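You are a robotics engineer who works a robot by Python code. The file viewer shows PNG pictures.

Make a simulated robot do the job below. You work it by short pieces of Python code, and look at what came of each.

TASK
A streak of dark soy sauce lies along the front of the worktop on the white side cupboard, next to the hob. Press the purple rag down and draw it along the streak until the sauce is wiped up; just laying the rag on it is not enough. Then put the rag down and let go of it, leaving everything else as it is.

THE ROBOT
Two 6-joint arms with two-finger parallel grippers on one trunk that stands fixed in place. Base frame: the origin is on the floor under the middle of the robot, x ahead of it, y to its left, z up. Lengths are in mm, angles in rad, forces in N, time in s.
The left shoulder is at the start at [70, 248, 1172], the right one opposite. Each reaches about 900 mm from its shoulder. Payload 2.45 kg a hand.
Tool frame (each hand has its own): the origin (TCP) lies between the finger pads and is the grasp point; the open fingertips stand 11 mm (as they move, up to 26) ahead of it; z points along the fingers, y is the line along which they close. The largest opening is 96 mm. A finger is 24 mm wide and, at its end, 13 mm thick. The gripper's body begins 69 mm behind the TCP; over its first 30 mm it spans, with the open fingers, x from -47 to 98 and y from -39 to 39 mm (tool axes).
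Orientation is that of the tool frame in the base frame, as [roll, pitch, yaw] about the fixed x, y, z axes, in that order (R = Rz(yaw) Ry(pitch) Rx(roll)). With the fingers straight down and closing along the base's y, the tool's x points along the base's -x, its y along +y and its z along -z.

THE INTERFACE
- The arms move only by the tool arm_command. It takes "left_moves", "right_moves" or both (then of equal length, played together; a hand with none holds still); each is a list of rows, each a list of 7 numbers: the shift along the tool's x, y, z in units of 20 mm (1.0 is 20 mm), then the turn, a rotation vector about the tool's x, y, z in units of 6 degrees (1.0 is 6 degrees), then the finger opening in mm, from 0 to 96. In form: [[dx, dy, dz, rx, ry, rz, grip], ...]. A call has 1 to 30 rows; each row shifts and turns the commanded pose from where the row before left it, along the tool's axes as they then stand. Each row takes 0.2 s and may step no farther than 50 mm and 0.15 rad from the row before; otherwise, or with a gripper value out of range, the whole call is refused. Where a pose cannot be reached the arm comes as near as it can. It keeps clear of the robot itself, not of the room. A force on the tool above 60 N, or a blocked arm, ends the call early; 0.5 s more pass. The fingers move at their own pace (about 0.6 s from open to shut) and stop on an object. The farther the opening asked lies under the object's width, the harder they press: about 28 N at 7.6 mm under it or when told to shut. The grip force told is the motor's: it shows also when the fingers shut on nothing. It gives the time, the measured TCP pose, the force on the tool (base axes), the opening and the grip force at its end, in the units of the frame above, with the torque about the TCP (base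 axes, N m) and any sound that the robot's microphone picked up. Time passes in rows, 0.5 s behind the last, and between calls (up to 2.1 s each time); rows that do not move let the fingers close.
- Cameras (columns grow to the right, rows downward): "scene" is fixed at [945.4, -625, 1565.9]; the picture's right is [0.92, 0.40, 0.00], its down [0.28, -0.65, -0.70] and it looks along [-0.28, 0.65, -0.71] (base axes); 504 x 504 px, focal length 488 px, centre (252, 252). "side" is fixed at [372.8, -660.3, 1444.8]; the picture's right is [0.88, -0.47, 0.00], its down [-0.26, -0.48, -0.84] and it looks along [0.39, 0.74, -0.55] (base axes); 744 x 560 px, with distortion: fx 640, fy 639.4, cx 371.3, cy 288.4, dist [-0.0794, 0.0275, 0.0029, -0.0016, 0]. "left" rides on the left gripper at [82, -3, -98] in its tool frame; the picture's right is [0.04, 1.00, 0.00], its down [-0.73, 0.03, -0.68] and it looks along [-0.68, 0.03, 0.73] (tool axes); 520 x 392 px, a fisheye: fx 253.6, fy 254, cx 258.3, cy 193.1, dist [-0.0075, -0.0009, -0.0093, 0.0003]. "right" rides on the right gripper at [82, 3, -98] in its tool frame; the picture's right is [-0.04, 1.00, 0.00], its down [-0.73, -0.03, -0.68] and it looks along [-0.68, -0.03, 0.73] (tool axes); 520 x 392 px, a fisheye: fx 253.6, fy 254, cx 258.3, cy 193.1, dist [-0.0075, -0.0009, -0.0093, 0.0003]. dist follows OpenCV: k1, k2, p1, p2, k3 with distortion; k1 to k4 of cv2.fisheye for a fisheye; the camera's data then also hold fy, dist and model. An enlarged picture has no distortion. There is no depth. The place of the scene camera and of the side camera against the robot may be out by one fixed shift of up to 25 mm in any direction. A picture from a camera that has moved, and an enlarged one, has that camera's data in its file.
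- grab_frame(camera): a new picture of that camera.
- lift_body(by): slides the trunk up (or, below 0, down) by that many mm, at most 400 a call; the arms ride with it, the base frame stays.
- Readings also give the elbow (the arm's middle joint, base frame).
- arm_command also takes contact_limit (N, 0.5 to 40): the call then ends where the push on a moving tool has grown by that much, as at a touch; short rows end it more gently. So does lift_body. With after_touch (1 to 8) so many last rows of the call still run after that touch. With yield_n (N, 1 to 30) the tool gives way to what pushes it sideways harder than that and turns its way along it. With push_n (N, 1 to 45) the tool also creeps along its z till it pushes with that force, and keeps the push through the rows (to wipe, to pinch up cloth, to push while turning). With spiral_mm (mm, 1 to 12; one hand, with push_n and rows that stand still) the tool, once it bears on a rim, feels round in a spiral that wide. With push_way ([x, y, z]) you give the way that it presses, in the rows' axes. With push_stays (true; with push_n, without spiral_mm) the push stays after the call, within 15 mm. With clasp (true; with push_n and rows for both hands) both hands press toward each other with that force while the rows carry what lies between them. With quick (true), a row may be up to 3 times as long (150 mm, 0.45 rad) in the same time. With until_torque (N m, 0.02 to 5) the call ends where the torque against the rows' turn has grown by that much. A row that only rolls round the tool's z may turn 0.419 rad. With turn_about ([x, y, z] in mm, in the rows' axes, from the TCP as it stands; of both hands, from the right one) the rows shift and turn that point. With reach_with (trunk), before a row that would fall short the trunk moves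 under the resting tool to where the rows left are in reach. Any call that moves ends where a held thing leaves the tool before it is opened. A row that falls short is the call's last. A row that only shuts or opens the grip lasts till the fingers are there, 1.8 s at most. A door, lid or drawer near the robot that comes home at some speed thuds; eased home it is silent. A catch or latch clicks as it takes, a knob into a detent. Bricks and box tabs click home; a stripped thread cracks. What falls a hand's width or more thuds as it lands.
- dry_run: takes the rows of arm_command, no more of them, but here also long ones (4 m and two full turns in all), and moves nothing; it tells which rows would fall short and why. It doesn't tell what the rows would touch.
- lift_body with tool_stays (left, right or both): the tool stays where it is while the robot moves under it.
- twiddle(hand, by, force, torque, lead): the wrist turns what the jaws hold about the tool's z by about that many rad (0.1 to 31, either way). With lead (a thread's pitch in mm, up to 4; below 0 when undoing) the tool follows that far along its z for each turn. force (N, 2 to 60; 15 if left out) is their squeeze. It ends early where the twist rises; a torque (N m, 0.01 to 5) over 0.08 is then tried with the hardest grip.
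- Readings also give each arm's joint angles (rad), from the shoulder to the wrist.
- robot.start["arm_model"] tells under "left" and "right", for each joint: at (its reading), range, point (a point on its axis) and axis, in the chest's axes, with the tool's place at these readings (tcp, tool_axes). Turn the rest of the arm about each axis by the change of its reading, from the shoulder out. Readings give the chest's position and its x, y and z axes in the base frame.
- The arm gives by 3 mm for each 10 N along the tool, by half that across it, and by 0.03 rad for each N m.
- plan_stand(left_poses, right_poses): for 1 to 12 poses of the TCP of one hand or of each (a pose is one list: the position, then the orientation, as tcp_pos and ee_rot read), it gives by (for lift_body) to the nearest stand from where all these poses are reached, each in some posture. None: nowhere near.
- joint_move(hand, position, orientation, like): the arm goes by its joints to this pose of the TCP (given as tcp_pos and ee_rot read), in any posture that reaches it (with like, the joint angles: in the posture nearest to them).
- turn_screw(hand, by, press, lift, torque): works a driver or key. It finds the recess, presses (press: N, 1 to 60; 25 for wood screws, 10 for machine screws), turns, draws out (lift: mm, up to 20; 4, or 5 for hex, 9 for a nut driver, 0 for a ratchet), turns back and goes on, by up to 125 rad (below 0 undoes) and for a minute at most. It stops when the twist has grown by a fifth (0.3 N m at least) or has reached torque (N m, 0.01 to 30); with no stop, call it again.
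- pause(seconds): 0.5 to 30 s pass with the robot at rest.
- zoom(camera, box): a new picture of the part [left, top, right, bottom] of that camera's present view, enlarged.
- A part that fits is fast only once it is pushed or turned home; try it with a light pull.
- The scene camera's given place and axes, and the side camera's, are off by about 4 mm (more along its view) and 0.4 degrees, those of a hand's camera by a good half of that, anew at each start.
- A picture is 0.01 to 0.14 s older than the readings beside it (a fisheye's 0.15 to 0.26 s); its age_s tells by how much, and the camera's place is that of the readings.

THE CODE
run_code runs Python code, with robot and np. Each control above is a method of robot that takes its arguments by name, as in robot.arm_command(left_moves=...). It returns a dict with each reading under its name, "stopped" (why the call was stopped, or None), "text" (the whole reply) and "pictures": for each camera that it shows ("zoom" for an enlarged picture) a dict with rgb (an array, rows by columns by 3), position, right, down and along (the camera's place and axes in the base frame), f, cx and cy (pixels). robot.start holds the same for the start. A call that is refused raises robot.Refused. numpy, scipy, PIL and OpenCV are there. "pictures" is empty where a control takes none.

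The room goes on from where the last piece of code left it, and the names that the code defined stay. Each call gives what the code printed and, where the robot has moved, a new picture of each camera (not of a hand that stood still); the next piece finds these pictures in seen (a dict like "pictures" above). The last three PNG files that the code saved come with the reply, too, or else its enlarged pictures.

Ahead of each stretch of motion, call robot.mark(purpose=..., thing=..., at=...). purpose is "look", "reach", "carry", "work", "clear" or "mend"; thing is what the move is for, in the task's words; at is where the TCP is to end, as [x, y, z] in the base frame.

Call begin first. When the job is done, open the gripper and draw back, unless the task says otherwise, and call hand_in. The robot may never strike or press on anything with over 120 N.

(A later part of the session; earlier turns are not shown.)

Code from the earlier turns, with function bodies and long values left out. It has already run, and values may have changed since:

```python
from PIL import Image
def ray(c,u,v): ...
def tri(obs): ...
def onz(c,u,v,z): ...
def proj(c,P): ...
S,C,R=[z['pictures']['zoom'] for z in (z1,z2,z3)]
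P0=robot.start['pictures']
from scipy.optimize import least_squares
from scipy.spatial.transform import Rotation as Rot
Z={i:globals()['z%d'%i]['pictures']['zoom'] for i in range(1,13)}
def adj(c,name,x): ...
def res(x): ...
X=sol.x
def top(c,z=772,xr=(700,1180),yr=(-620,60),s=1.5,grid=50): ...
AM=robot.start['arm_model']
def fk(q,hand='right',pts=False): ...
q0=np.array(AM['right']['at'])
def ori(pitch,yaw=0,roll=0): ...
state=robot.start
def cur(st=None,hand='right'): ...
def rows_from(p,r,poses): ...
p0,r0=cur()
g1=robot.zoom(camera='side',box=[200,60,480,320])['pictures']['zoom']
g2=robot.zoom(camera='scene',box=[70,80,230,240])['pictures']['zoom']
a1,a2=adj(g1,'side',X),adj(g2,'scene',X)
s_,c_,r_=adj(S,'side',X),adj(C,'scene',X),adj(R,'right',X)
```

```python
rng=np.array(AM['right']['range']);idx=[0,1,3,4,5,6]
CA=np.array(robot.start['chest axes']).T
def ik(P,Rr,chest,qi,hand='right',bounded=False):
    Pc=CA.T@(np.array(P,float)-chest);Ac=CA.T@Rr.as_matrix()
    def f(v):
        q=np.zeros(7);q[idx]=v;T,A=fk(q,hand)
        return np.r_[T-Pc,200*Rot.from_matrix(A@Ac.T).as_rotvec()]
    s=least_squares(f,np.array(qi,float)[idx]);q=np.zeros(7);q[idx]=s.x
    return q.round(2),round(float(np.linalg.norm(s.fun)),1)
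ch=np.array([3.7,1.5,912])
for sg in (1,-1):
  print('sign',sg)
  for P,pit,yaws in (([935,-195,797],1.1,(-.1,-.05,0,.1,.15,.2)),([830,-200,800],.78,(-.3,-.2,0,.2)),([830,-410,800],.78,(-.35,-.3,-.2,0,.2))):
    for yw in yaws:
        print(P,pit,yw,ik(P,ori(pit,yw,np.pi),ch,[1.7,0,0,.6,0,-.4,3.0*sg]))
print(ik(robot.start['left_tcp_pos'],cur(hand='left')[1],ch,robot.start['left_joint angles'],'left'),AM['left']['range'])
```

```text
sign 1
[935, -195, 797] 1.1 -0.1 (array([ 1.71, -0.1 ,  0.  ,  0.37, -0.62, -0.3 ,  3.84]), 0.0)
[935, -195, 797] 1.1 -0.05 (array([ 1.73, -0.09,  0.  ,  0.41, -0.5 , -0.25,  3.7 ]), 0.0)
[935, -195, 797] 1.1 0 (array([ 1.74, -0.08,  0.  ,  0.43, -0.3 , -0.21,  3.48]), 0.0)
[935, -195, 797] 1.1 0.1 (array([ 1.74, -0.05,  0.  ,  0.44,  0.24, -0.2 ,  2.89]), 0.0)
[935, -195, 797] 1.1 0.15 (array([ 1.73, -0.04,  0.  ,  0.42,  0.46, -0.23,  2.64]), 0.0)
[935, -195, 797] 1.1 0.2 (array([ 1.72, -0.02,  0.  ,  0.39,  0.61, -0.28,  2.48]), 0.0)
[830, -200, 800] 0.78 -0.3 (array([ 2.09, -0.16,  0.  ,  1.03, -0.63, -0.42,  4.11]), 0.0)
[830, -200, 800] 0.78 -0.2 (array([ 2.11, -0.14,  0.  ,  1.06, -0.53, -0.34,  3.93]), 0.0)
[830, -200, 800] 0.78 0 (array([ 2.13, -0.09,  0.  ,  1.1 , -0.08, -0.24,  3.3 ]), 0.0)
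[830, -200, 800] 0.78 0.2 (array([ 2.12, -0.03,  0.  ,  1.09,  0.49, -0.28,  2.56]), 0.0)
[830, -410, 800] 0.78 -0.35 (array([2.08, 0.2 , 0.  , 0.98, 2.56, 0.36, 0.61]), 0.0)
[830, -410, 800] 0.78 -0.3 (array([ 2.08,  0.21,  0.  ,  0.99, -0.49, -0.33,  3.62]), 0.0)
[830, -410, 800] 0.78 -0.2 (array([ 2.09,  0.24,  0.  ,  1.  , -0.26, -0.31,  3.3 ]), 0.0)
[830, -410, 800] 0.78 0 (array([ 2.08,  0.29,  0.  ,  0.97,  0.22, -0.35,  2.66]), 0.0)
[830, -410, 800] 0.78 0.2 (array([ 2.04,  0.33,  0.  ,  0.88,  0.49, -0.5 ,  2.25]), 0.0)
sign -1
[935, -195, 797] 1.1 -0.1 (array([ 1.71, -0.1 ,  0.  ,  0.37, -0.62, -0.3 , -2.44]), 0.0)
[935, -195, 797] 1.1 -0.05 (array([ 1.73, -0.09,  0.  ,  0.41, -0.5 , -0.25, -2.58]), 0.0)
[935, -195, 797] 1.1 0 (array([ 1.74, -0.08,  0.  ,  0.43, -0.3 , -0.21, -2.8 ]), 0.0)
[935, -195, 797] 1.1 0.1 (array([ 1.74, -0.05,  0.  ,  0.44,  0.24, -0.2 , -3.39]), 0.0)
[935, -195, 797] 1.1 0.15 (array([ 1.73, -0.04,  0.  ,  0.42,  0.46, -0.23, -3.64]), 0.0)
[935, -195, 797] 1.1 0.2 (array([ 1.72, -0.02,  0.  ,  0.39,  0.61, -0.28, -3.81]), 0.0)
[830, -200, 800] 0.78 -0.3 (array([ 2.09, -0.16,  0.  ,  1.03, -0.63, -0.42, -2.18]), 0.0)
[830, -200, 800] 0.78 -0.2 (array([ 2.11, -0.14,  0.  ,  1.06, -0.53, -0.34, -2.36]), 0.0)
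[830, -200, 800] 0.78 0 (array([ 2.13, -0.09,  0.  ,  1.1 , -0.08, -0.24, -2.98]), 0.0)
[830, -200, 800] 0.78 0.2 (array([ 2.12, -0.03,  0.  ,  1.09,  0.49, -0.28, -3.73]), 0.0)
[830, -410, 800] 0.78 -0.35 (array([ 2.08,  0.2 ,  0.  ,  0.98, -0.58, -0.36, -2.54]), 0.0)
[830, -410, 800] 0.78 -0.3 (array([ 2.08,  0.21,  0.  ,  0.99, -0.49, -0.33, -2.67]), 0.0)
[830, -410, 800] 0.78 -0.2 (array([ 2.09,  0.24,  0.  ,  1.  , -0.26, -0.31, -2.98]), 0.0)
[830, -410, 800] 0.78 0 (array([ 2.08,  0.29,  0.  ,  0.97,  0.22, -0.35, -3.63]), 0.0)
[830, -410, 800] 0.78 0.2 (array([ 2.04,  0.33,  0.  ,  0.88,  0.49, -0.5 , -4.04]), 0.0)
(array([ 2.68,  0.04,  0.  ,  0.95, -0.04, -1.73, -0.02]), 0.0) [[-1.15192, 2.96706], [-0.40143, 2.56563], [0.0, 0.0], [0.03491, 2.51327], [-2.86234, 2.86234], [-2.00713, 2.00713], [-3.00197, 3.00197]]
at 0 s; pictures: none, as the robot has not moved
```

```python
def show(r):
    global state
    state=r
    print('stopped:',r['stopped'])
    for k in ('time','right_tcp_pos','right_ee_rot','right_contact_force','right_moment','right_opening','right_grasp_force','right_joint angles','right_elbow','chest position','left_tcp_pos'):
        print(' ',k,r.get(k))
def ease(n,a=.2):
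    t=(np.arange(n)+.5)/n;v=np.minimum(1,np.minimum(t,1-t)/a);return np.cumsum(v)/v.sum()
PRE=np.array([880,-207,855.])
def approach(p):
    return [(p+(PRE-p)*s+[0,0,25*np.sin(np.pi*s)],ori(.88*s**1.5,.15*s,np.pi*s),96) for s in ease(28,.12)]
pp=approach(p0+[0,0,-270]);q=q0
for P,Rr,g in pp[::3]:
    q,e=ik(P,Rr,np.array([3.7,1.5,902]),q);print(P.round(),q,e,'cam z',(P+Rr.apply([98,0,-90]))[2].round())
mx=max(np.linalg.norm(r[3:6]) for r in rows_from(p0+[0,0,-270],r0,pp))*np.radians(6);print(mx)
assert mx<.15
robot.mark(purpose='reach',thing='purple rag',at=PRE.tolist())
show(robot.lift_body(by=-270,tool_stays='left'))
p,r=cur();rows=rows_from(p,r,approach(p));d=robot.dry_run(right_moves=rows);print(d['text'])
if state['stopped'] is None and 'every row' in d['text']:
    show(robot.arm_command(right_moves=rows))
```

```text
[ 617. -192.  848.] [ 2.46 -0.12  0.    1.38  0.1  -1.08  0.04] 0.0 cam z 938.0
[ 640. -194.  856.] [ 2.42 -0.11  0.    1.27  0.09 -1.12  0.32] 0.0 cam z 943.0
[ 673. -195.  865.] [ 2.37 -0.1   0.    1.15  0.07 -1.13  0.69] 0.0 cam z 948.0
[ 705. -197.  872.] [ 2.33 -0.09  0.    1.05  0.06 -1.1   1.06] 0.0 cam z 952.0
[ 737. -199.  876.] [ 2.28 -0.08  0.    0.97  0.06 -1.04  1.42] 0.0 cam z 959.0
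[ 769. -201.  876.] [ 2.24 -0.07  0.    0.91  0.06 -0.94  1.77] 0.0 cam z 969.0
[ 801. -203.  873.] [ 2.2  -0.06  0.    0.87  0.08 -0.81  2.12] 0.0 cam z 980.0
[ 833. -204.  867.] [ 2.15 -0.05  0.    0.85  0.12 -0.65  2.44] 0.0 cam z 989.0
[ 866. -206.  859.] [ 2.09 -0.03  0.    0.81  0.2  -0.48  2.72] 0.0 cam z 991.0
[ 880. -207.  855.] [ 2.05 -0.03  0.    0.78  0.27 -0.41  2.82] 0.0 cam z 988.0
0.13337923655458855
stopped: None
  time 4.4
  right_tcp_pos [614.9, -193.3, 847.2]
  right_ee_rot [3.141, -0.002, -3.141]
  right_contact_force [-0.1, 0.0, -0.7]
  right_moment [0.02, 0.0, 0.01]
  right_opening 96.1
  right_grasp_force 0.1
  right_joint angles [2.482, -0.12, 0.0, 1.407, 0.108, -1.073, 0.023]
  right_elbow [322.8, -202.7, 1178.2]
  chest position [2.4, 0.5, 902.0]
  left_tcp_pos [564.3, 273.0, 1108.8]
every row is in reach
stopped: None
  time 11.0
  right_tcp_pos [879.0, -207.7, 854.7]
  right_ee_rot [3.134, -0.881, 0.154]
  right_contact_force [-0.6, 0.3, 0.5]
  right_moment [0.01, -0.01, -0.02]
  right_opening 96.1
  right_grasp_force 0.1
  right_joint angles [2.084, -0.028, 0.0, 0.834, 0.279, -0.38, 2.808]
  right_elbow [411.2, -238.6, 1060.2]
  chest position [2.8, 0.4, 902.3]
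  left_tcp_pos [564.4, 272.9, 1108.4]
at 11 s; pictures: scene, right, side
```

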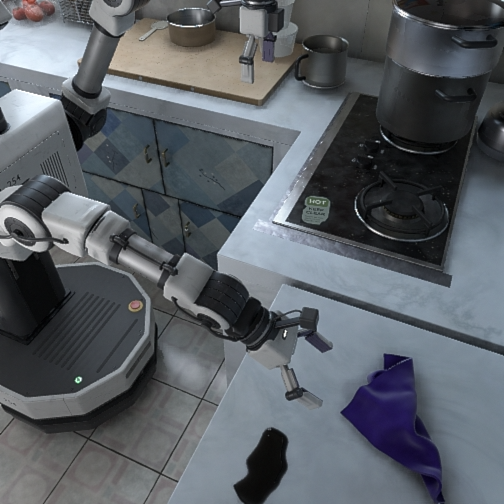

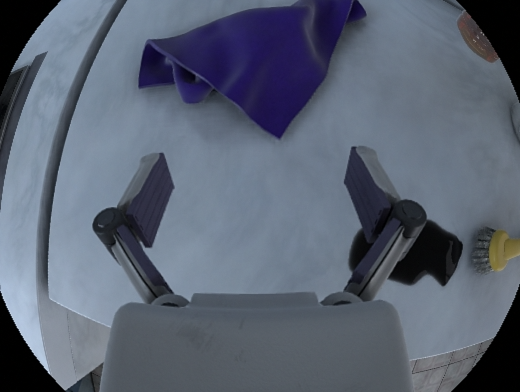

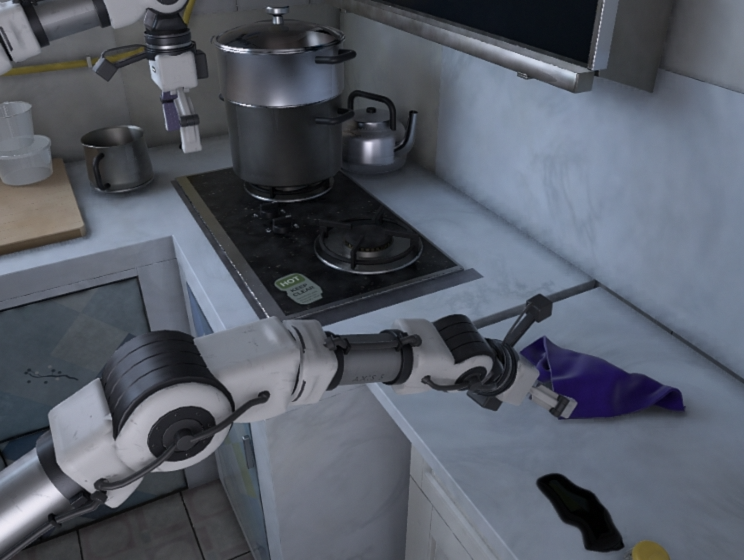

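```python
H1=seen['right']
h1=robot.zoom(camera='right',box=[125,0,385,190])['pictures']['zoom']
h2=robot.zoom(camera='right',box=[400,195,520,305])['pictures']['zoom']
print(tri([(H1,279,139),(R,196,177)]),tri([(H1,279,139),(s_,208,364),(c_,90,234),(r_,196,177)]))
print(tri([(H1,139,87),(R,402,221)]))
print('st',tri([(H1,446,286),(Z[6],364,261)]),tri([(H1,446,286),(adj(Z[4],'side',X),316,512),(adj(Z[5],'scene',X),225,428)]))
print('corner',tri([(H1,49,299),(Z[8],151,393),(Z[9],133,248)]))
Image.fromarray(top(H1,z=775)).save('t_h.png')
Image.fromarray(h1['rgb']).save('h1.png');Image.fromarray(h2['rgb']).save('h2.png')
```

```text
(array([ 932.5, -218.4,  774. ]), [0.6, 0.6]) (array([ 928.7, -218.8,  777.2]), [2.8, 0.5, 2.3, 0.1])
(array([970.5, -78.6, 785.8]), [2.2, 2.2])
st (array([ 813.1, -400.8,  777.2]), [1.3, 1.3]) (array([ 811.8, -399.9,  778.4]), [2.3, 1.8, 0.7])
corner (array([730.3,  18.7, 768.4]), [5.0, 6.4, 5.7])
at 11 s; pictures: t_h.png, h1.png, h2.png
```

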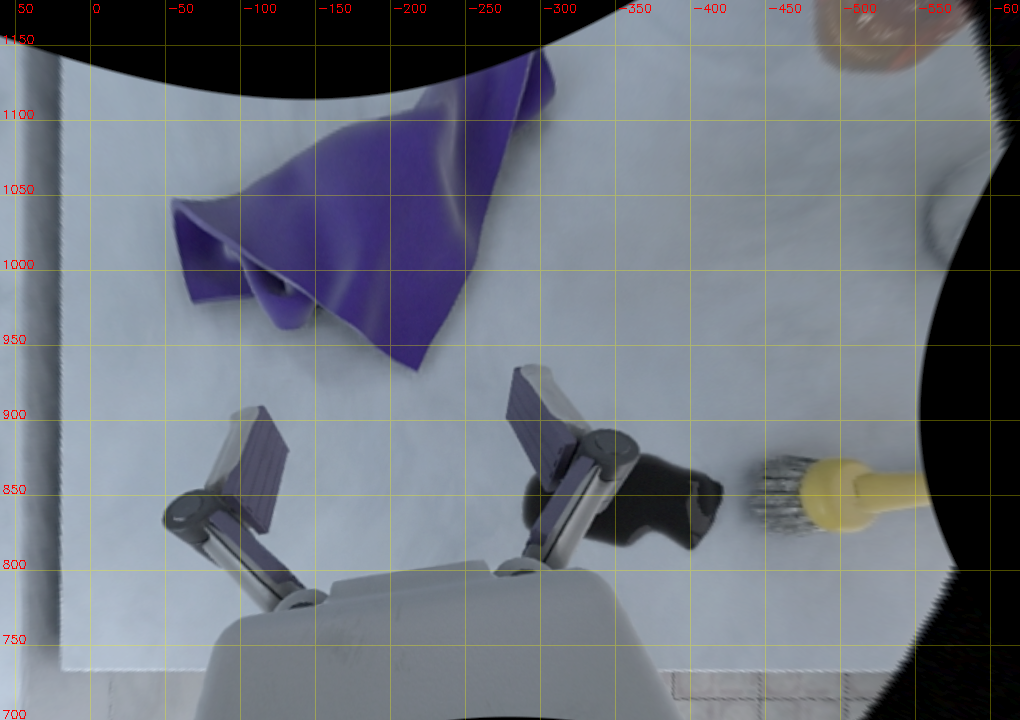

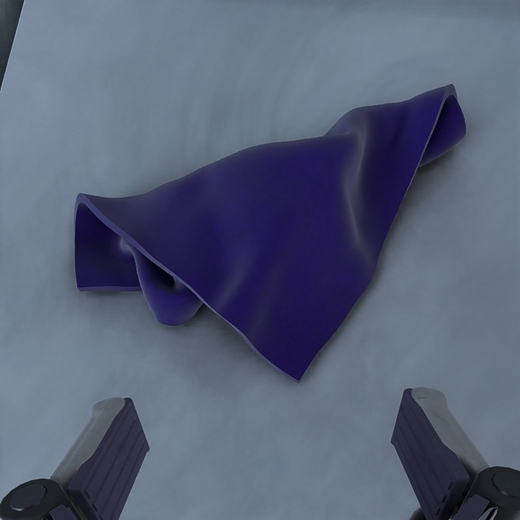

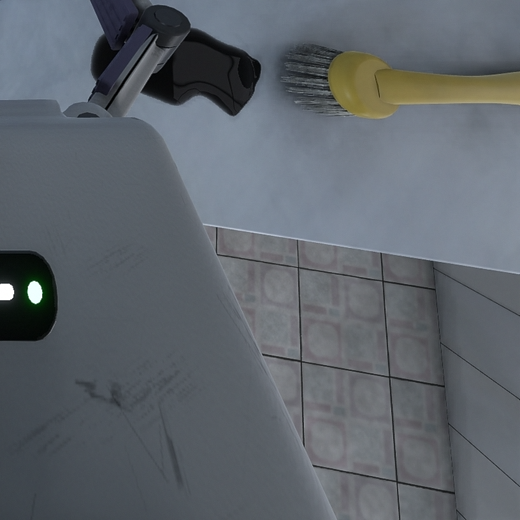

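```python
from scipy.spatial.transform import Slerp
cmd=(PRE.copy(),ori(.88,.15,np.pi))
def seg(a,b,n,g,ctrl=None,e=.3):
    sl=Slerp([0,1],Rot.concatenate([a[1],b[1]]));out=[]
    for s in ease(n,e):
        s=min(s,1.)
        A,B=np.array(a[0],float),np.array(b[0],float)
        P=A+(B-A)*s if ctrl is None else (1-s)**2*A+2*s*(1-s)*np.array(ctrl,float)+s*s*B
        out.append((P,sl(s),g))
    return out
def go(poses,check=True,**kw):
    global cmd
    rows=rows_from(cmd[0],cmd[1],poses)
    if check:
        d=robot.dry_run(right_moves=rows)
        assert 'every row' in d['text'],d['text']
    r=robot.arm_command(right_moves=rows,**kw);show(r)
    cmd=(np.array(poses[-1][0],float),poses[-1][1])
    return r
G=(np.array([938,-200,799.]),ori(1.13,.15,np.pi))
ps=seg(cmd,G,8,96,ctrl=[915,-203,812])
q=state['right_joint angles']
for P,Rr,g in ps:
    q,e=ik(P,Rr,np.array(state['chest position']),q);print(P.round(),q,e)
robot.mark(purpose='reach',thing='purple rag (its near corner)',at=G[0].tolist())
r=go(ps)
```

```text
[ 883. -207.  852.] [ 2.04 -0.03  0.    0.76  0.27 -0.4   2.82] 0.0
[ 890. -206.  843.] [ 2.   -0.03  0.    0.74  0.3  -0.37  2.8 ] 0.0
[ 901. -205.  830.] [ 1.95 -0.03  0.    0.69  0.34 -0.32  2.75] 0.0
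[ 912. -203.  820.] [ 1.9  -0.03  0.    0.63  0.4  -0.28  2.7 ] 0.0
[ 922. -202.  811.] [ 1.84 -0.03  0.    0.57  0.45 -0.25  2.65] 0.0
[ 931. -201.  803.] [ 1.79 -0.03  0.    0.49  0.49 -0.24  2.61] 0.0
[ 936. -200.  800.] [ 1.74 -0.03  0.    0.42  0.51 -0.23  2.6 ] 0.0
[ 938. -200.  799.] [ 1.73 -0.03  0.    0.4   0.51 -0.23  2.6 ] 0.0
stopped: None
  time 13.2
  right_tcp_pos [939.0, -200.1, 800.8]
  right_ee_rot [3.135, -1.127, 0.154]
  right_contact_force [0.1, 0.8, 0.5]
  right_moment [0.01, 0.01, 0.01]
  right_opening 96.1
  right_grasp_force 0.0
  right_joint angles [1.792, -0.031, 0.0, 0.518, 0.649, -0.18, 2.452]
  right_elbow [444.0, -236.8, 953.4]
  chest position [4.7, 0.2, 902.4]
  left_tcp_pos [564.4, 272.9, 1108.4]
at 13 s; pictures: scene, right, side
```

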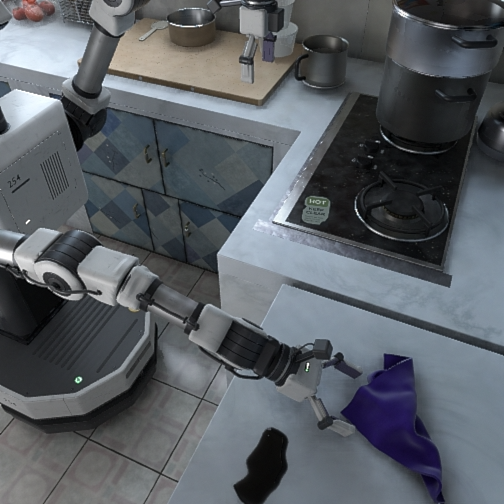

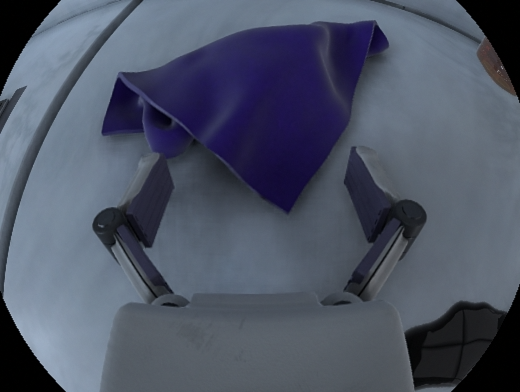

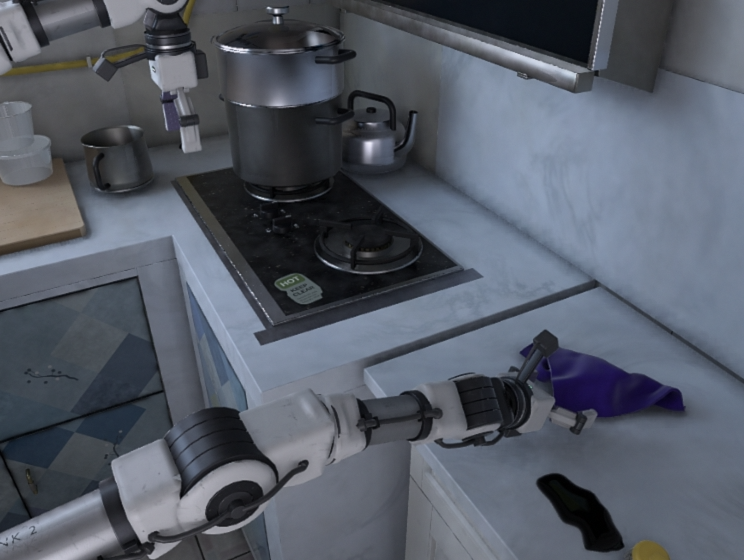

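```python
H2=seen['right']
print(tri([(H1,279,139),(H2,287,213)]),tri([(H2,287,213),(R,196,177)]))
G2=(np.array([943,-201,797.]),G[1])
robot.mark(purpose='reach',thing='purple rag (its near corner)',at=G2[0].tolist())
ps=seg(cmd,G2,3,0)
ps=[(P,Rr,g) for (P,Rr,_),g in zip(ps,(72,48,24))]+[(G2[0],G2[1],0)]*2
r=go(ps)
```

```text
(array([ 929.4, -217.1,  781.5]), [0.7, 0.7]) (array([ 930.8, -217.9,  775.8]), [1.1, 1.1])
stopped: None
  time 19.6
  right_tcp_pos [943.5, -201.3, 798.4]
  right_ee_rot [3.138, -1.129, 0.151]
  right_contact_force [0.2, 0.4, -0.1]
  right_moment [-0.02, 0.01, 0.01]
  right_opening 6.4
  right_grasp_force 13.0
  right_joint angles [1.74, -0.028, 0.0, 0.412, 0.511, -0.227, 2.594]
  right_elbow [445.4, -236.6, 936.1]
  chest position [4.7, 0.2, 902.4]
  left_tcp_pos [564.4, 272.9, 1108.3]
at 20 s; pictures: scene, right, side
```

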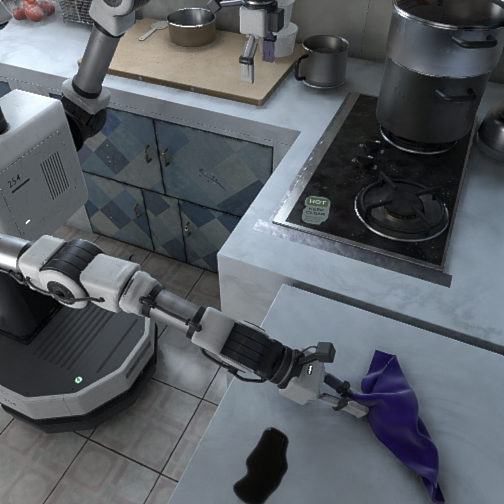

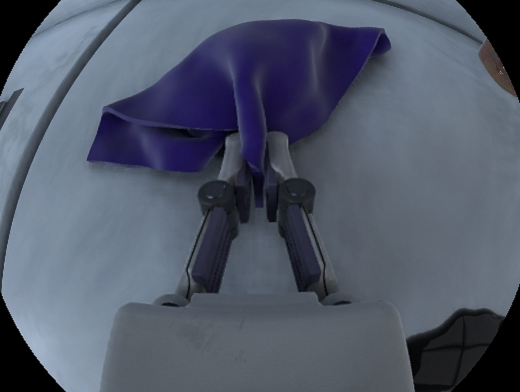

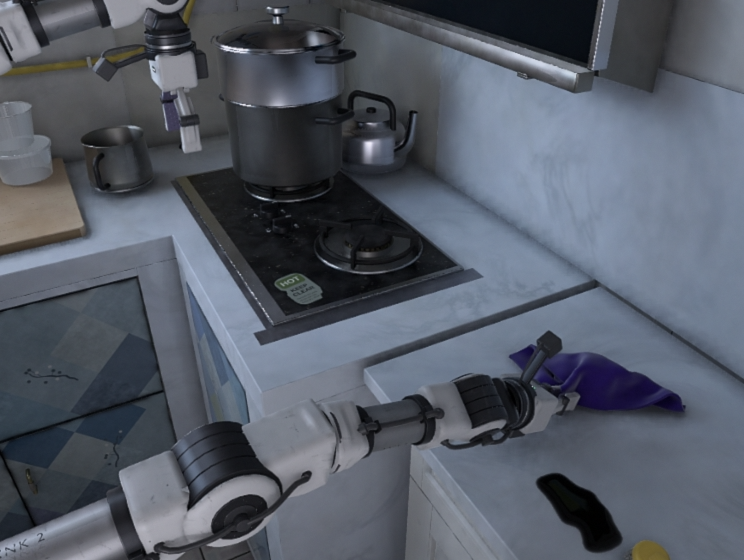

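```python
D=(np.array([778,-185,815.]),ori(.58,.22,np.pi))
ps=seg(cmd,D,12,0,ctrl=[865,-194,815])
q=state['right_joint angles']
for P,Rr,g in ps:
    q,e=ik(P,Rr,np.array(state['chest position'])+[3,0,0],q);print(P.round(),q,e)
    assert q[6]<2.97 and q[5]<-.12
robot.mark(purpose='carry',thing='purple rag (pull it within reach, in line with the streak)',at=D[0].tolist())
r=go(ps)
```

```text
[ 940. -201.  798.] [ 1.75 -0.03  0.    0.44  0.54 -0.22  2.56] 0.0
[ 933. -200.  799.] [ 1.8  -0.03  0.    0.54  0.59 -0.21  2.51] 0.0
[ 920. -199.  802.] [ 1.87 -0.03  0.    0.66  0.61 -0.2   2.49] 0.0
[ 901. -197.  805.] [ 1.95 -0.04  0.    0.78  0.57 -0.22  2.52] 0.0
[ 882. -195.  808.] [ 2.02 -0.04  0.    0.88  0.5  -0.25  2.58] 0.0
[ 863. -194.  810.] [ 2.07 -0.05  0.    0.96  0.44 -0.29  2.64] 0.0
[ 843. -192.  812.] [ 2.12 -0.05  0.    1.03  0.39 -0.33  2.69] 0.0
[ 823. -190.  814.] [ 2.17 -0.06  0.    1.09  0.34 -0.38  2.73] 0.0
[ 804. -188.  815.] [ 2.21 -0.07  0.    1.14  0.31 -0.42  2.76] 0.0
[ 789. -186.  815.] [ 2.24 -0.07  0.    1.18  0.29 -0.46  2.77] 0.0
[ 781. -185.  815.] [ 2.25 -0.07  0.    1.2   0.28 -0.48  2.78] 0.0
[ 778. -185.  815.] [ 2.26 -0.08  0.    1.21  0.28 -0.49  2.79] 0.0
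stopped: None
  time 22.4
  right_tcp_pos [777.1, -185.2, 816.3]
  right_ee_rot [-3.142, -0.582, 0.22]
  right_contact_force [-0.1, -0.8, -0.6]
  right_moment [0.0, -0.01, -0.05]
  right_opening 6.4
  right_grasp_force 12.3
  right_joint angles [2.272, -0.075, 0.0, 1.223, 0.281, -0.48, 2.782]
  right_elbow [377.5, -219.2, 1120.6]
  chest position [4.3, 0.2, 902.4]
  left_tcp_pos [565.1, 273.0, 1106.9]
at 22 s; pictures: scene, right, side
```

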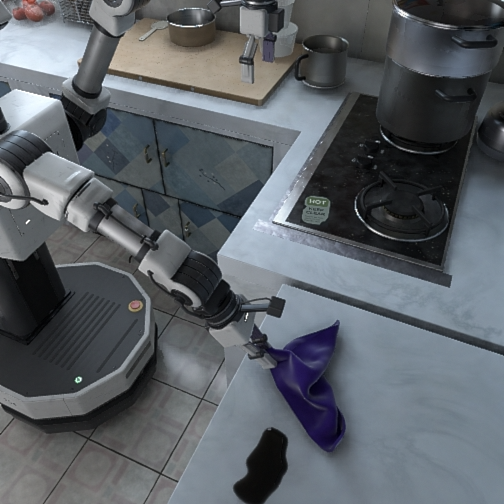

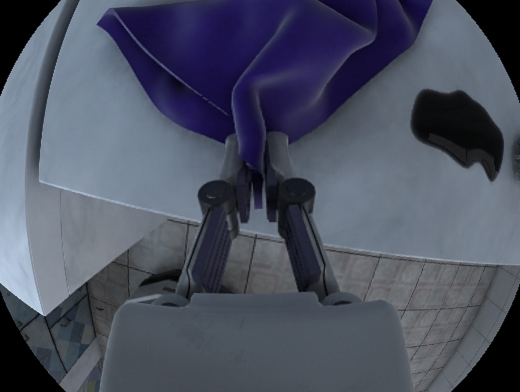

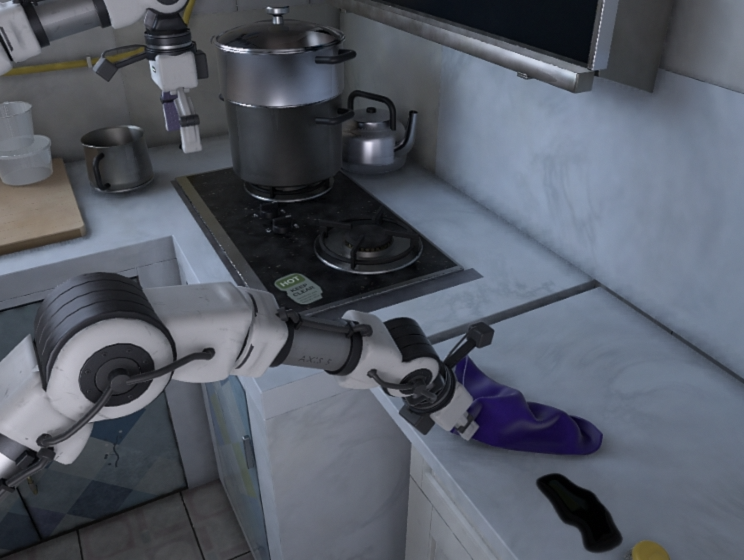

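```python
def bright(im): return (255*(im/255.)**0.6).astype(np.uint8)
k1=robot.zoom(camera='scene',box=[205,300,405,500])['pictures']['zoom']
k2=robot.zoom(camera='side',box=[420,330,630,490])['pictures']['zoom']
Image.fromarray(top(adj(k1,'scene',X),z=785,xr=(720,1000),yr=(-450,-30),s=2.2)).save('t1.png')
Image.fromarray(top(seen['right'],z=778,xr=(720,1000),yr=(-450,-30),s=2.2)).save('t2.png')
Image.fromarray(bright(k2['rgb'])).save('t3.png')
```

```text
at 22 s; pictures: t1.png, t2.png, t3.png
```

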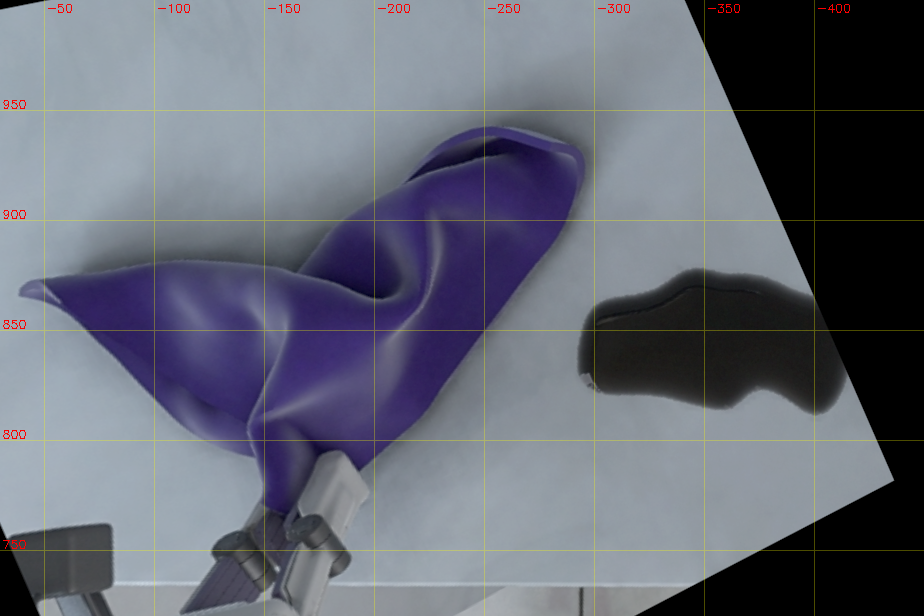

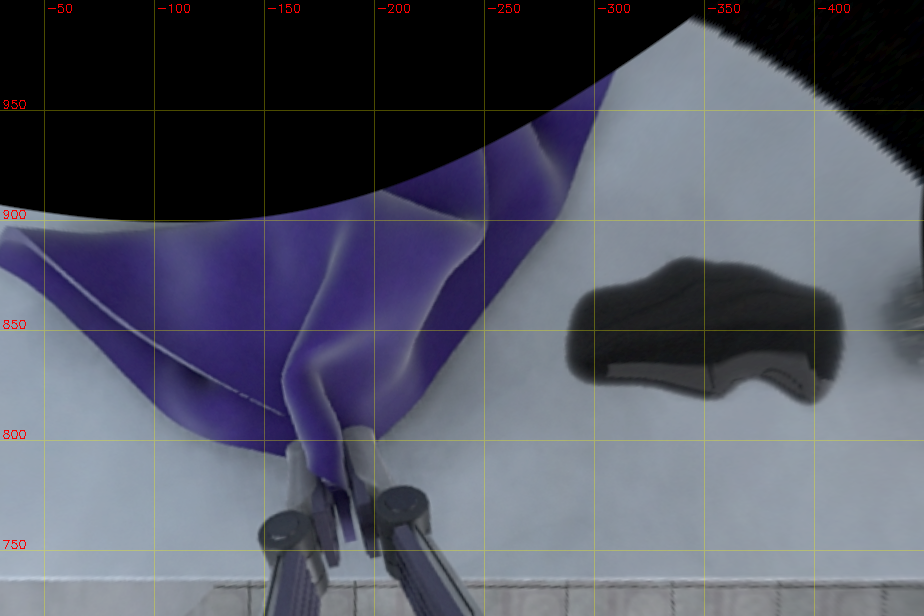

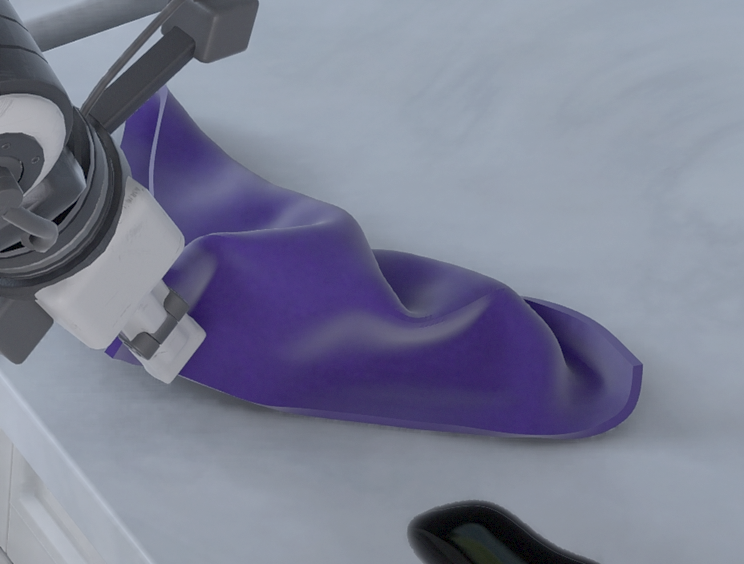

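```python
def on_tool_x(c,st,u,v,x):
    p,r=st;o,d=ray(c,u,v);o=r.inv().apply(o-p);d=r.inv().apply(d);return (o+d*(x-o[0])/d[0]).round(1)
print([on_tool_x(P0['right'],(p0,r0),u,v,14) for u,v in((109,220),(407,212))],[on_tool_x(seen['right'],cur(),u,v,14) for u,v in((216,190),(299,188))])
print([on_tool_x(P0['right'],(p0,r0),u,v,12) for u,v in((162,153),(353,147))],[on_tool_x(seen['right'],cur(),u,v,12) for u,v in((236,134),(272,132))])
Rw=ori(.68,.2,np.pi)
def tcp_for(Cp,Rr,e): return np.array(Cp,float)-Rr.apply([-12,0,e])
A1=tcp_for([866,-214,812],Rw,11);A2=tcp_for([866,-214,774],Rw,11);print(A1,A2)
start=cmd
ps=[(start[0],start[1],40),(start[0]+[0,0,3],start[1],75)]
B=[start[0]+[0,0,3],start[0]+[0,0,52],A1+[0,0,48],A1]
sl=Slerp([0,1],Rot.concatenate([start[1],Rw]))
for s in ease(10,.2):
    s=min(s,1);ps.append(((1-s)**3*B[0]+3*s*(1-s)**2*B[1]+3*s*s*(1-s)*B[2]+s**3*B[3],sl(s),96))
q=state['right_joint angles']
for P,Rr,g in ps+[(A2,Rw,96)]:
    q,e=ik(P,Rr,np.array(state['chest position'])+[3,0,0],q)
    assert q[6]<2.97 and q[5]<-.12 and e<1,(P,q,e)
robot.mark(purpose='reach',thing='purple rag (its thick part, for a hold that can press)',at=(A2+[0,0,8]).round().tolist())
r=go(ps)
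r=go(seg(cmd,(A2,Rw),8,96,e=.01),contact_limit=4)
print(r['text'])
```

```text
[array([ 14. , -63.1, -37.5]), array([ 14. ,  57.5, -37.4])] [array([ 14. , -15.9, -22.5]), array([ 14. ,  17.8, -22.8])]
[array([ 12. , -53.6,  12.3]), array([12. , 48.4, 11.8])] [array([ 12. , -11.3,  26.6]), array([12. ,  9. , 27.3])]
[ 868.3660271  -213.52038256  828.09881619] [ 868.3660271  -213.52038256  790.09881619]
stopped: None
  time 25.7
  right_tcp_pos [868.5, -213.4, 828.4]
  right_ee_rot [3.14, -0.681, 0.203]
  right_contact_force [0.0, -1.3, -0.2]
  right_moment [0.01, 0.0, -0.01]
  right_opening 95.3
  right_grasp_force 0.1
  right_joint angles [1.997, -0.012, 0.0, 0.639, 0.192, -0.691, 2.848]
  right_elbow [427.2, -242.8, 1029.9]
  chest position [4.6, 0.1, 902.4]
  left_tcp_pos [565.0, 272.9, 1107.1]
stopped: stopped in row 8 (right hand): the force on the tool changed by as much as was asked; the commanded pose now lies on the row's line, as far along as the tool got
  time 27.9
  right_tcp_pos [868.8, -213.5, 799.1]
  right_ee_rot [-3.137, -0.681, 0.197]
  right_contact_force [-0.6, 0.0, 2.2]
  right_moment [0.12, 0.06, 0.05]
  right_opening 96.0
  right_grasp_force 1.2
  right_joint angles [1.967, -0.012, 0.0, 0.672, 0.213, -0.63, 2.826]
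  right_elbow [427.7, -243.5, 1018.6]
  chest position [3.2, -0.3, 902.3]
  left_tcp_pos [564.8, 272.9, 1107.1]
time: 27.9
left_tcp_pos: [564.8, 272.9, 1107.1]
left_ee_rot: [-3.141, -0.003, -3.141]
left_contact_force: [-0.5, -0.5, -0.2]
left_moment: [-0.01, -0.01, 0.02]
left_opening: 95.9
left_grasp_force: 0.0
left_joint angles: [2.693, 0.042, 0.0, 0.929, -0.038, -1.761, -0.026]
left_elbow: [262.8, 267.6, 1224.2]
right_tcp_pos: [868.8, -213.5, 799.1]
right_ee_rot: [-3.137, -0.681, 0.197]
right_contact_force: [-0.6, 0.0, 2.2]
right_moment: [0.12, 0.06, 0.05]
right_opening: 96.0
right_grasp_force: 1.2
right_joint angles: [1.967, -0.012, 0.0, 0.672, 0.213, -0.63, 2.826]
right_elbow: [427.7, -243.5, 1018.6]
right joints allow a turn about the tool's z of: [0.175, -5.76]
trunk travel left (down, up): [-387.0, 453.0]
chest position: [3.2, -0.3, 902.3]
chest axes: [[1.0, -0.0001, -0.0041], [0.0001, 1.0, -0.0002], [0.0041, 0.0002, 1.0]]
stopped in row 8 (right hand): the force on the tool changed by as much as was asked; the commanded pose now lies on the row's line, as far along as the tool got
at 28 s; pictures: scene, right, side
```

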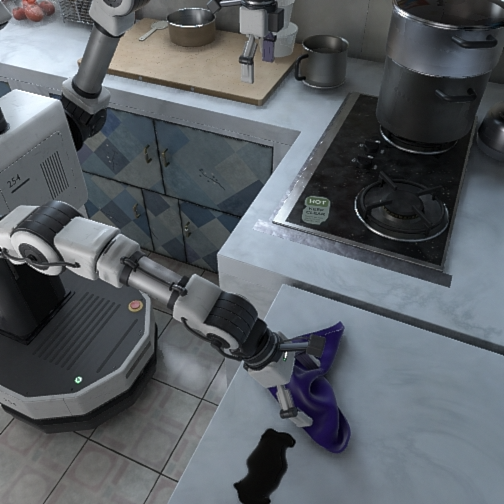

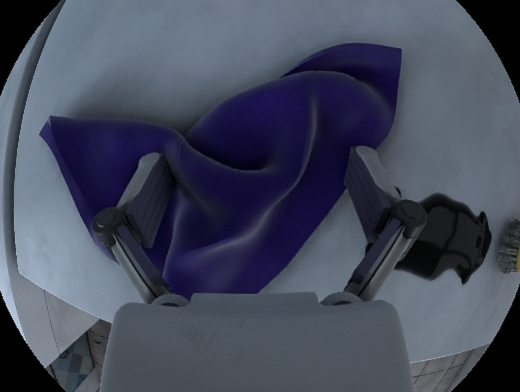

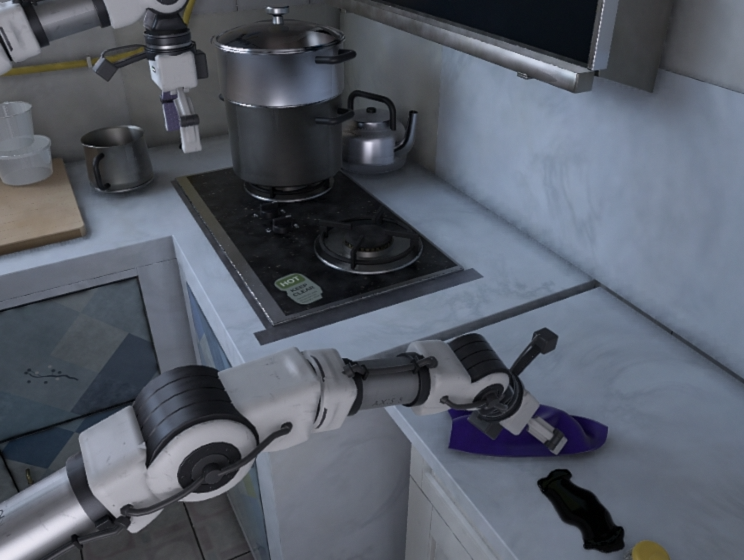

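```python
cmd=(np.array([868.4,-213.5,798.2]),Rw)
k1=robot.zoom(camera='scene',box=[225,364,365,504])['pictures']['zoom']
k2=robot.zoom(camera='side',box=[470,390,690,560])['pictures']['zoom']
k3=robot.zoom(camera='right',box=[300,110,520,300])['pictures']['zoom']
for i,k in enumerate((k1,k2,k3)):Image.fromarray(bright(k['rgb'])).save('t%d.png'%i)
```

```text
at 28 s; pictures: t0.png, t1.png, t2.png
```

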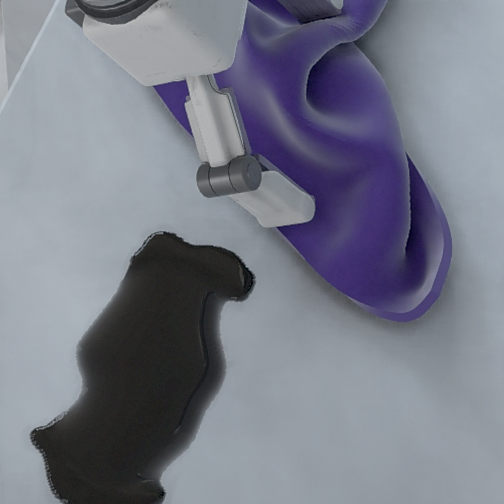

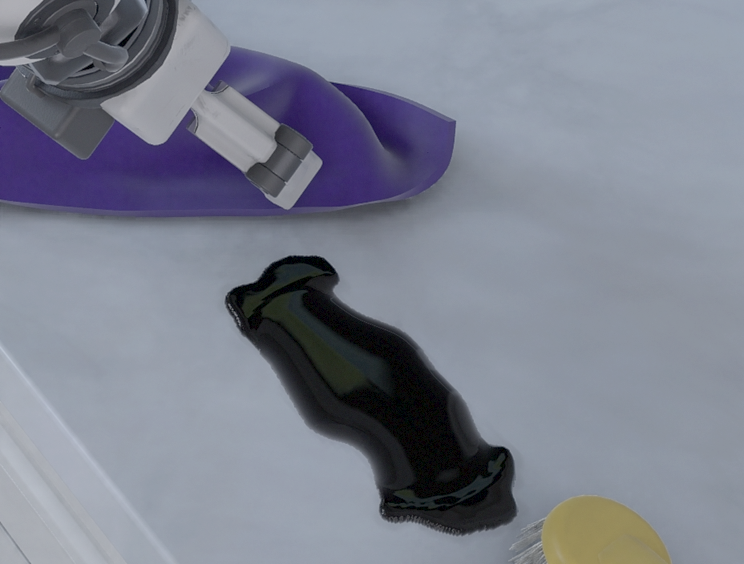

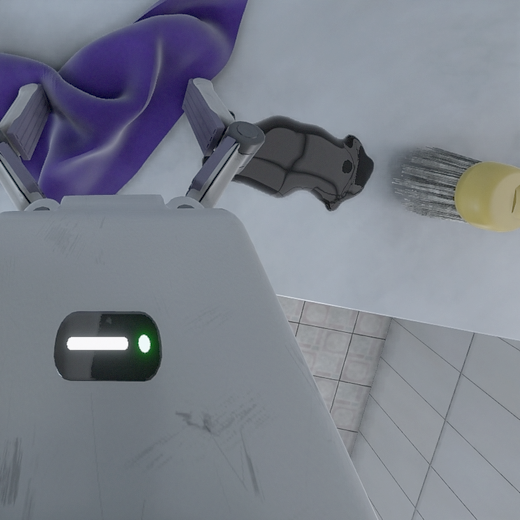

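```python
def ext(g): return 11+np.sqrt(50**2-(g/2-12.3)**2)-35
zt=Rw.apply([0,0,1]);base=cmd[0].copy()
ps=[(base-zt*(ext(max(g,20))-11),Rw,g) for g in (84,70,54,36,18,0,0)]
robot.mark(purpose='reach',thing='purple rag (gather it into a wad)',at=ps[-1][0].round().tolist())
r=go(ps,check=False)
```

```text
stopped: None
  time 30.6
  right_tcp_pos [858.3, -215.4, 811.2]
  right_ee_rot [3.14, -0.685, 0.202]
  right_contact_force [1.3, 0.6, 4.2]
  right_moment [-0.02, -0.06, 0.01]
  right_opening 13.1
  right_grasp_force 27.2
  right_joint angles [2.032, -0.01, 0.0, 0.777, 0.225, -0.585, 2.805]
  right_elbow [421.7, -242.1, 1042.3]
  chest position [3.2, -0.2, 902.4]
  left_tcp_pos [564.8, 273.1, 1107.1]
at 31 s; pictures: scene, right, side
```

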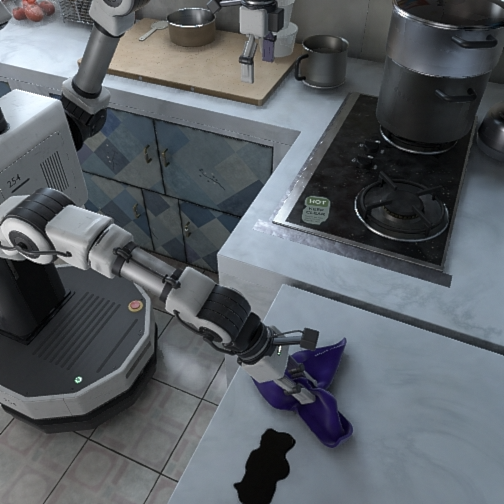

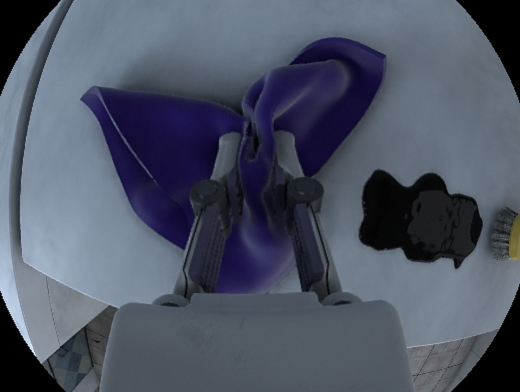

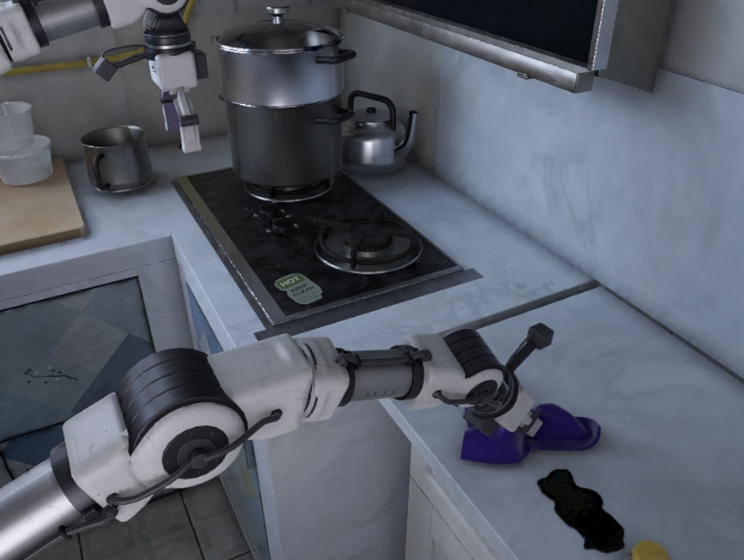

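```python
def look(zside=(470,390,700,560)):
    k1=robot.zoom(camera='scene',box=[185,304,385,504])['pictures']['zoom']
    k2=robot.zoom(camera='side',box=list(zside))['pictures']['zoom']
    h=robot.grab_frame(camera='right')['pictures']['right']
    Image.fromarray(top(adj(k1,'scene',X),z=777,xr=(720,1000),yr=(-520,-60),s=2.2)).save('t1.png')
    Image.fromarray(top(h,z=777,xr=(720,1000),yr=(-520,-60),s=2.2)).save('t2.png')
    Image.fromarray(bright(k2['rgb'])).save('t3.png')
    return k1,k2,h
_=look()
```

```text
at 31 s; pictures: t1.png, t2.png, t3.png
```

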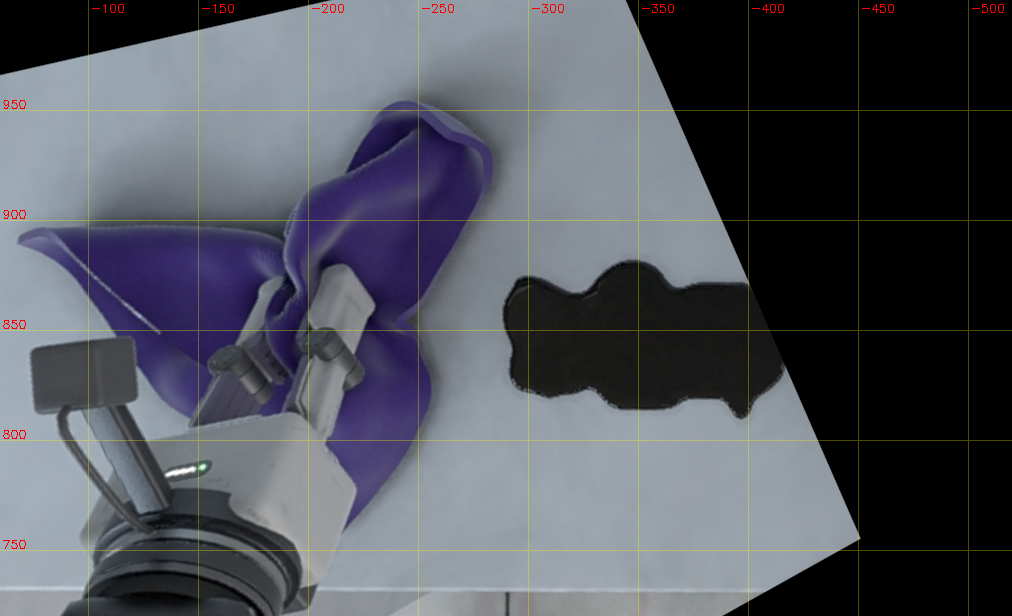

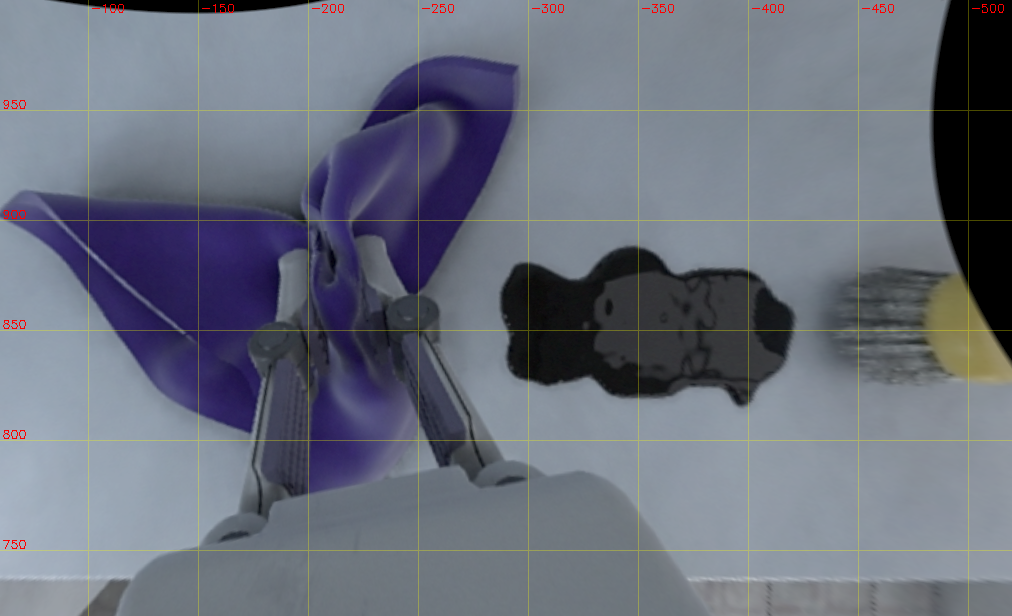

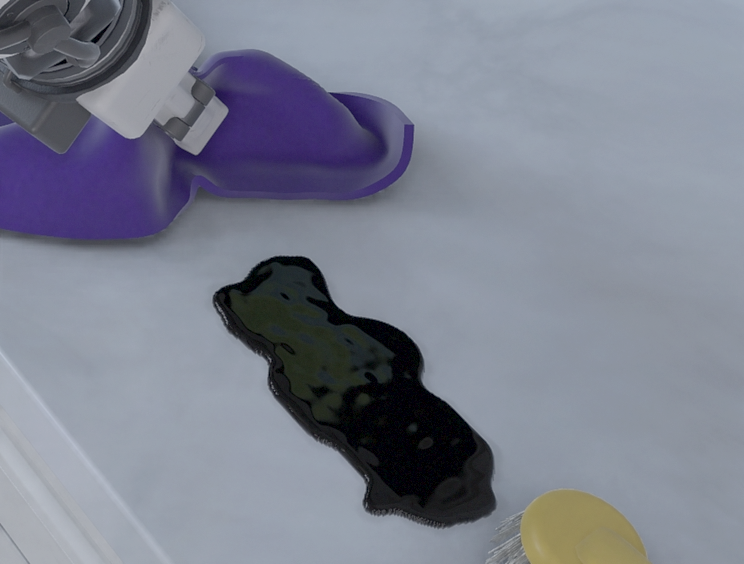

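```python
down=Rw.inv().apply([0,0,-1]).tolist()
off=Rw.apply([-12,0,26])
def wipe_rows(way,step=8,g=0):
    # way: list of (x,y) of the press point; starts from the current command
    Pts=np.array([cmd[0]]+[[x-off[0],y-off[1],cmd[0][2]] for x,y in way])
    L=np.r_[0,np.cumsum(np.linalg.norm(np.diff(Pts,axis=0),axis=1))]
    n=int(np.ceil(L[-1]/step))+1
    return [(np.array([np.interp(s*L[-1],L,Pts[:,k]) for k in range(3)]),cmd[1],g) for s in ease(n,1.5/n)]
ps=wipe_rows([(858,-232),(852,-255),(851,-345)]);print(len(ps))
robot.mark(purpose='work',thing='wipe the streak of soy sauce with the purple rag',at=ps[-1][0].round().tolist())
r=go(ps,push_n=10,push_way=down);print(r['text'][-400:])
_=look()
```

```text
18
stopped: None
  time 34.6
  right_tcp_pos [843.1, -345.1, 810.2]
  right_ee_rot [-3.141, -0.692, 0.202]
  right_contact_force [0.7, 4.5, 10.2]
  right_moment [0.15, -0.06, 0.04]
  right_opening 13.1
  right_grasp_force 27.7
  right_joint angles [2.051, 0.204, 0.0, 0.808, 0.297, -0.613, 2.538]
  right_elbow [409.9, -325.3, 1045.3]
  chest position [3.5, 2.8, 900.4]
  left_tcp_pos [564.0, 273.8, 1108.8]
t: [0.15, -0.06, 0.04]
right_opening: 13.1
right_grasp_force: 27.7
right_joint angles: [2.051, 0.204, 0.0, 0.808, 0.297, -0.613, 2.538]
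right_elbow: [409.9, -325.3, 1045.3]
right joints allow a turn about the tool's z of: [0.349, -5.585]
trunk travel left (down, up): [-387.0, 453.0]
chest position: [3.5, 2.8, 900.4]
chest axes: [[1.0, 0.0001, -0.003], [-0.0001, 1.0, -0.0007], [0.003, 0.0007, 1.0]]
at 35 s; pictures: scene, right, side, t1.png, t2.png, t3.png
```

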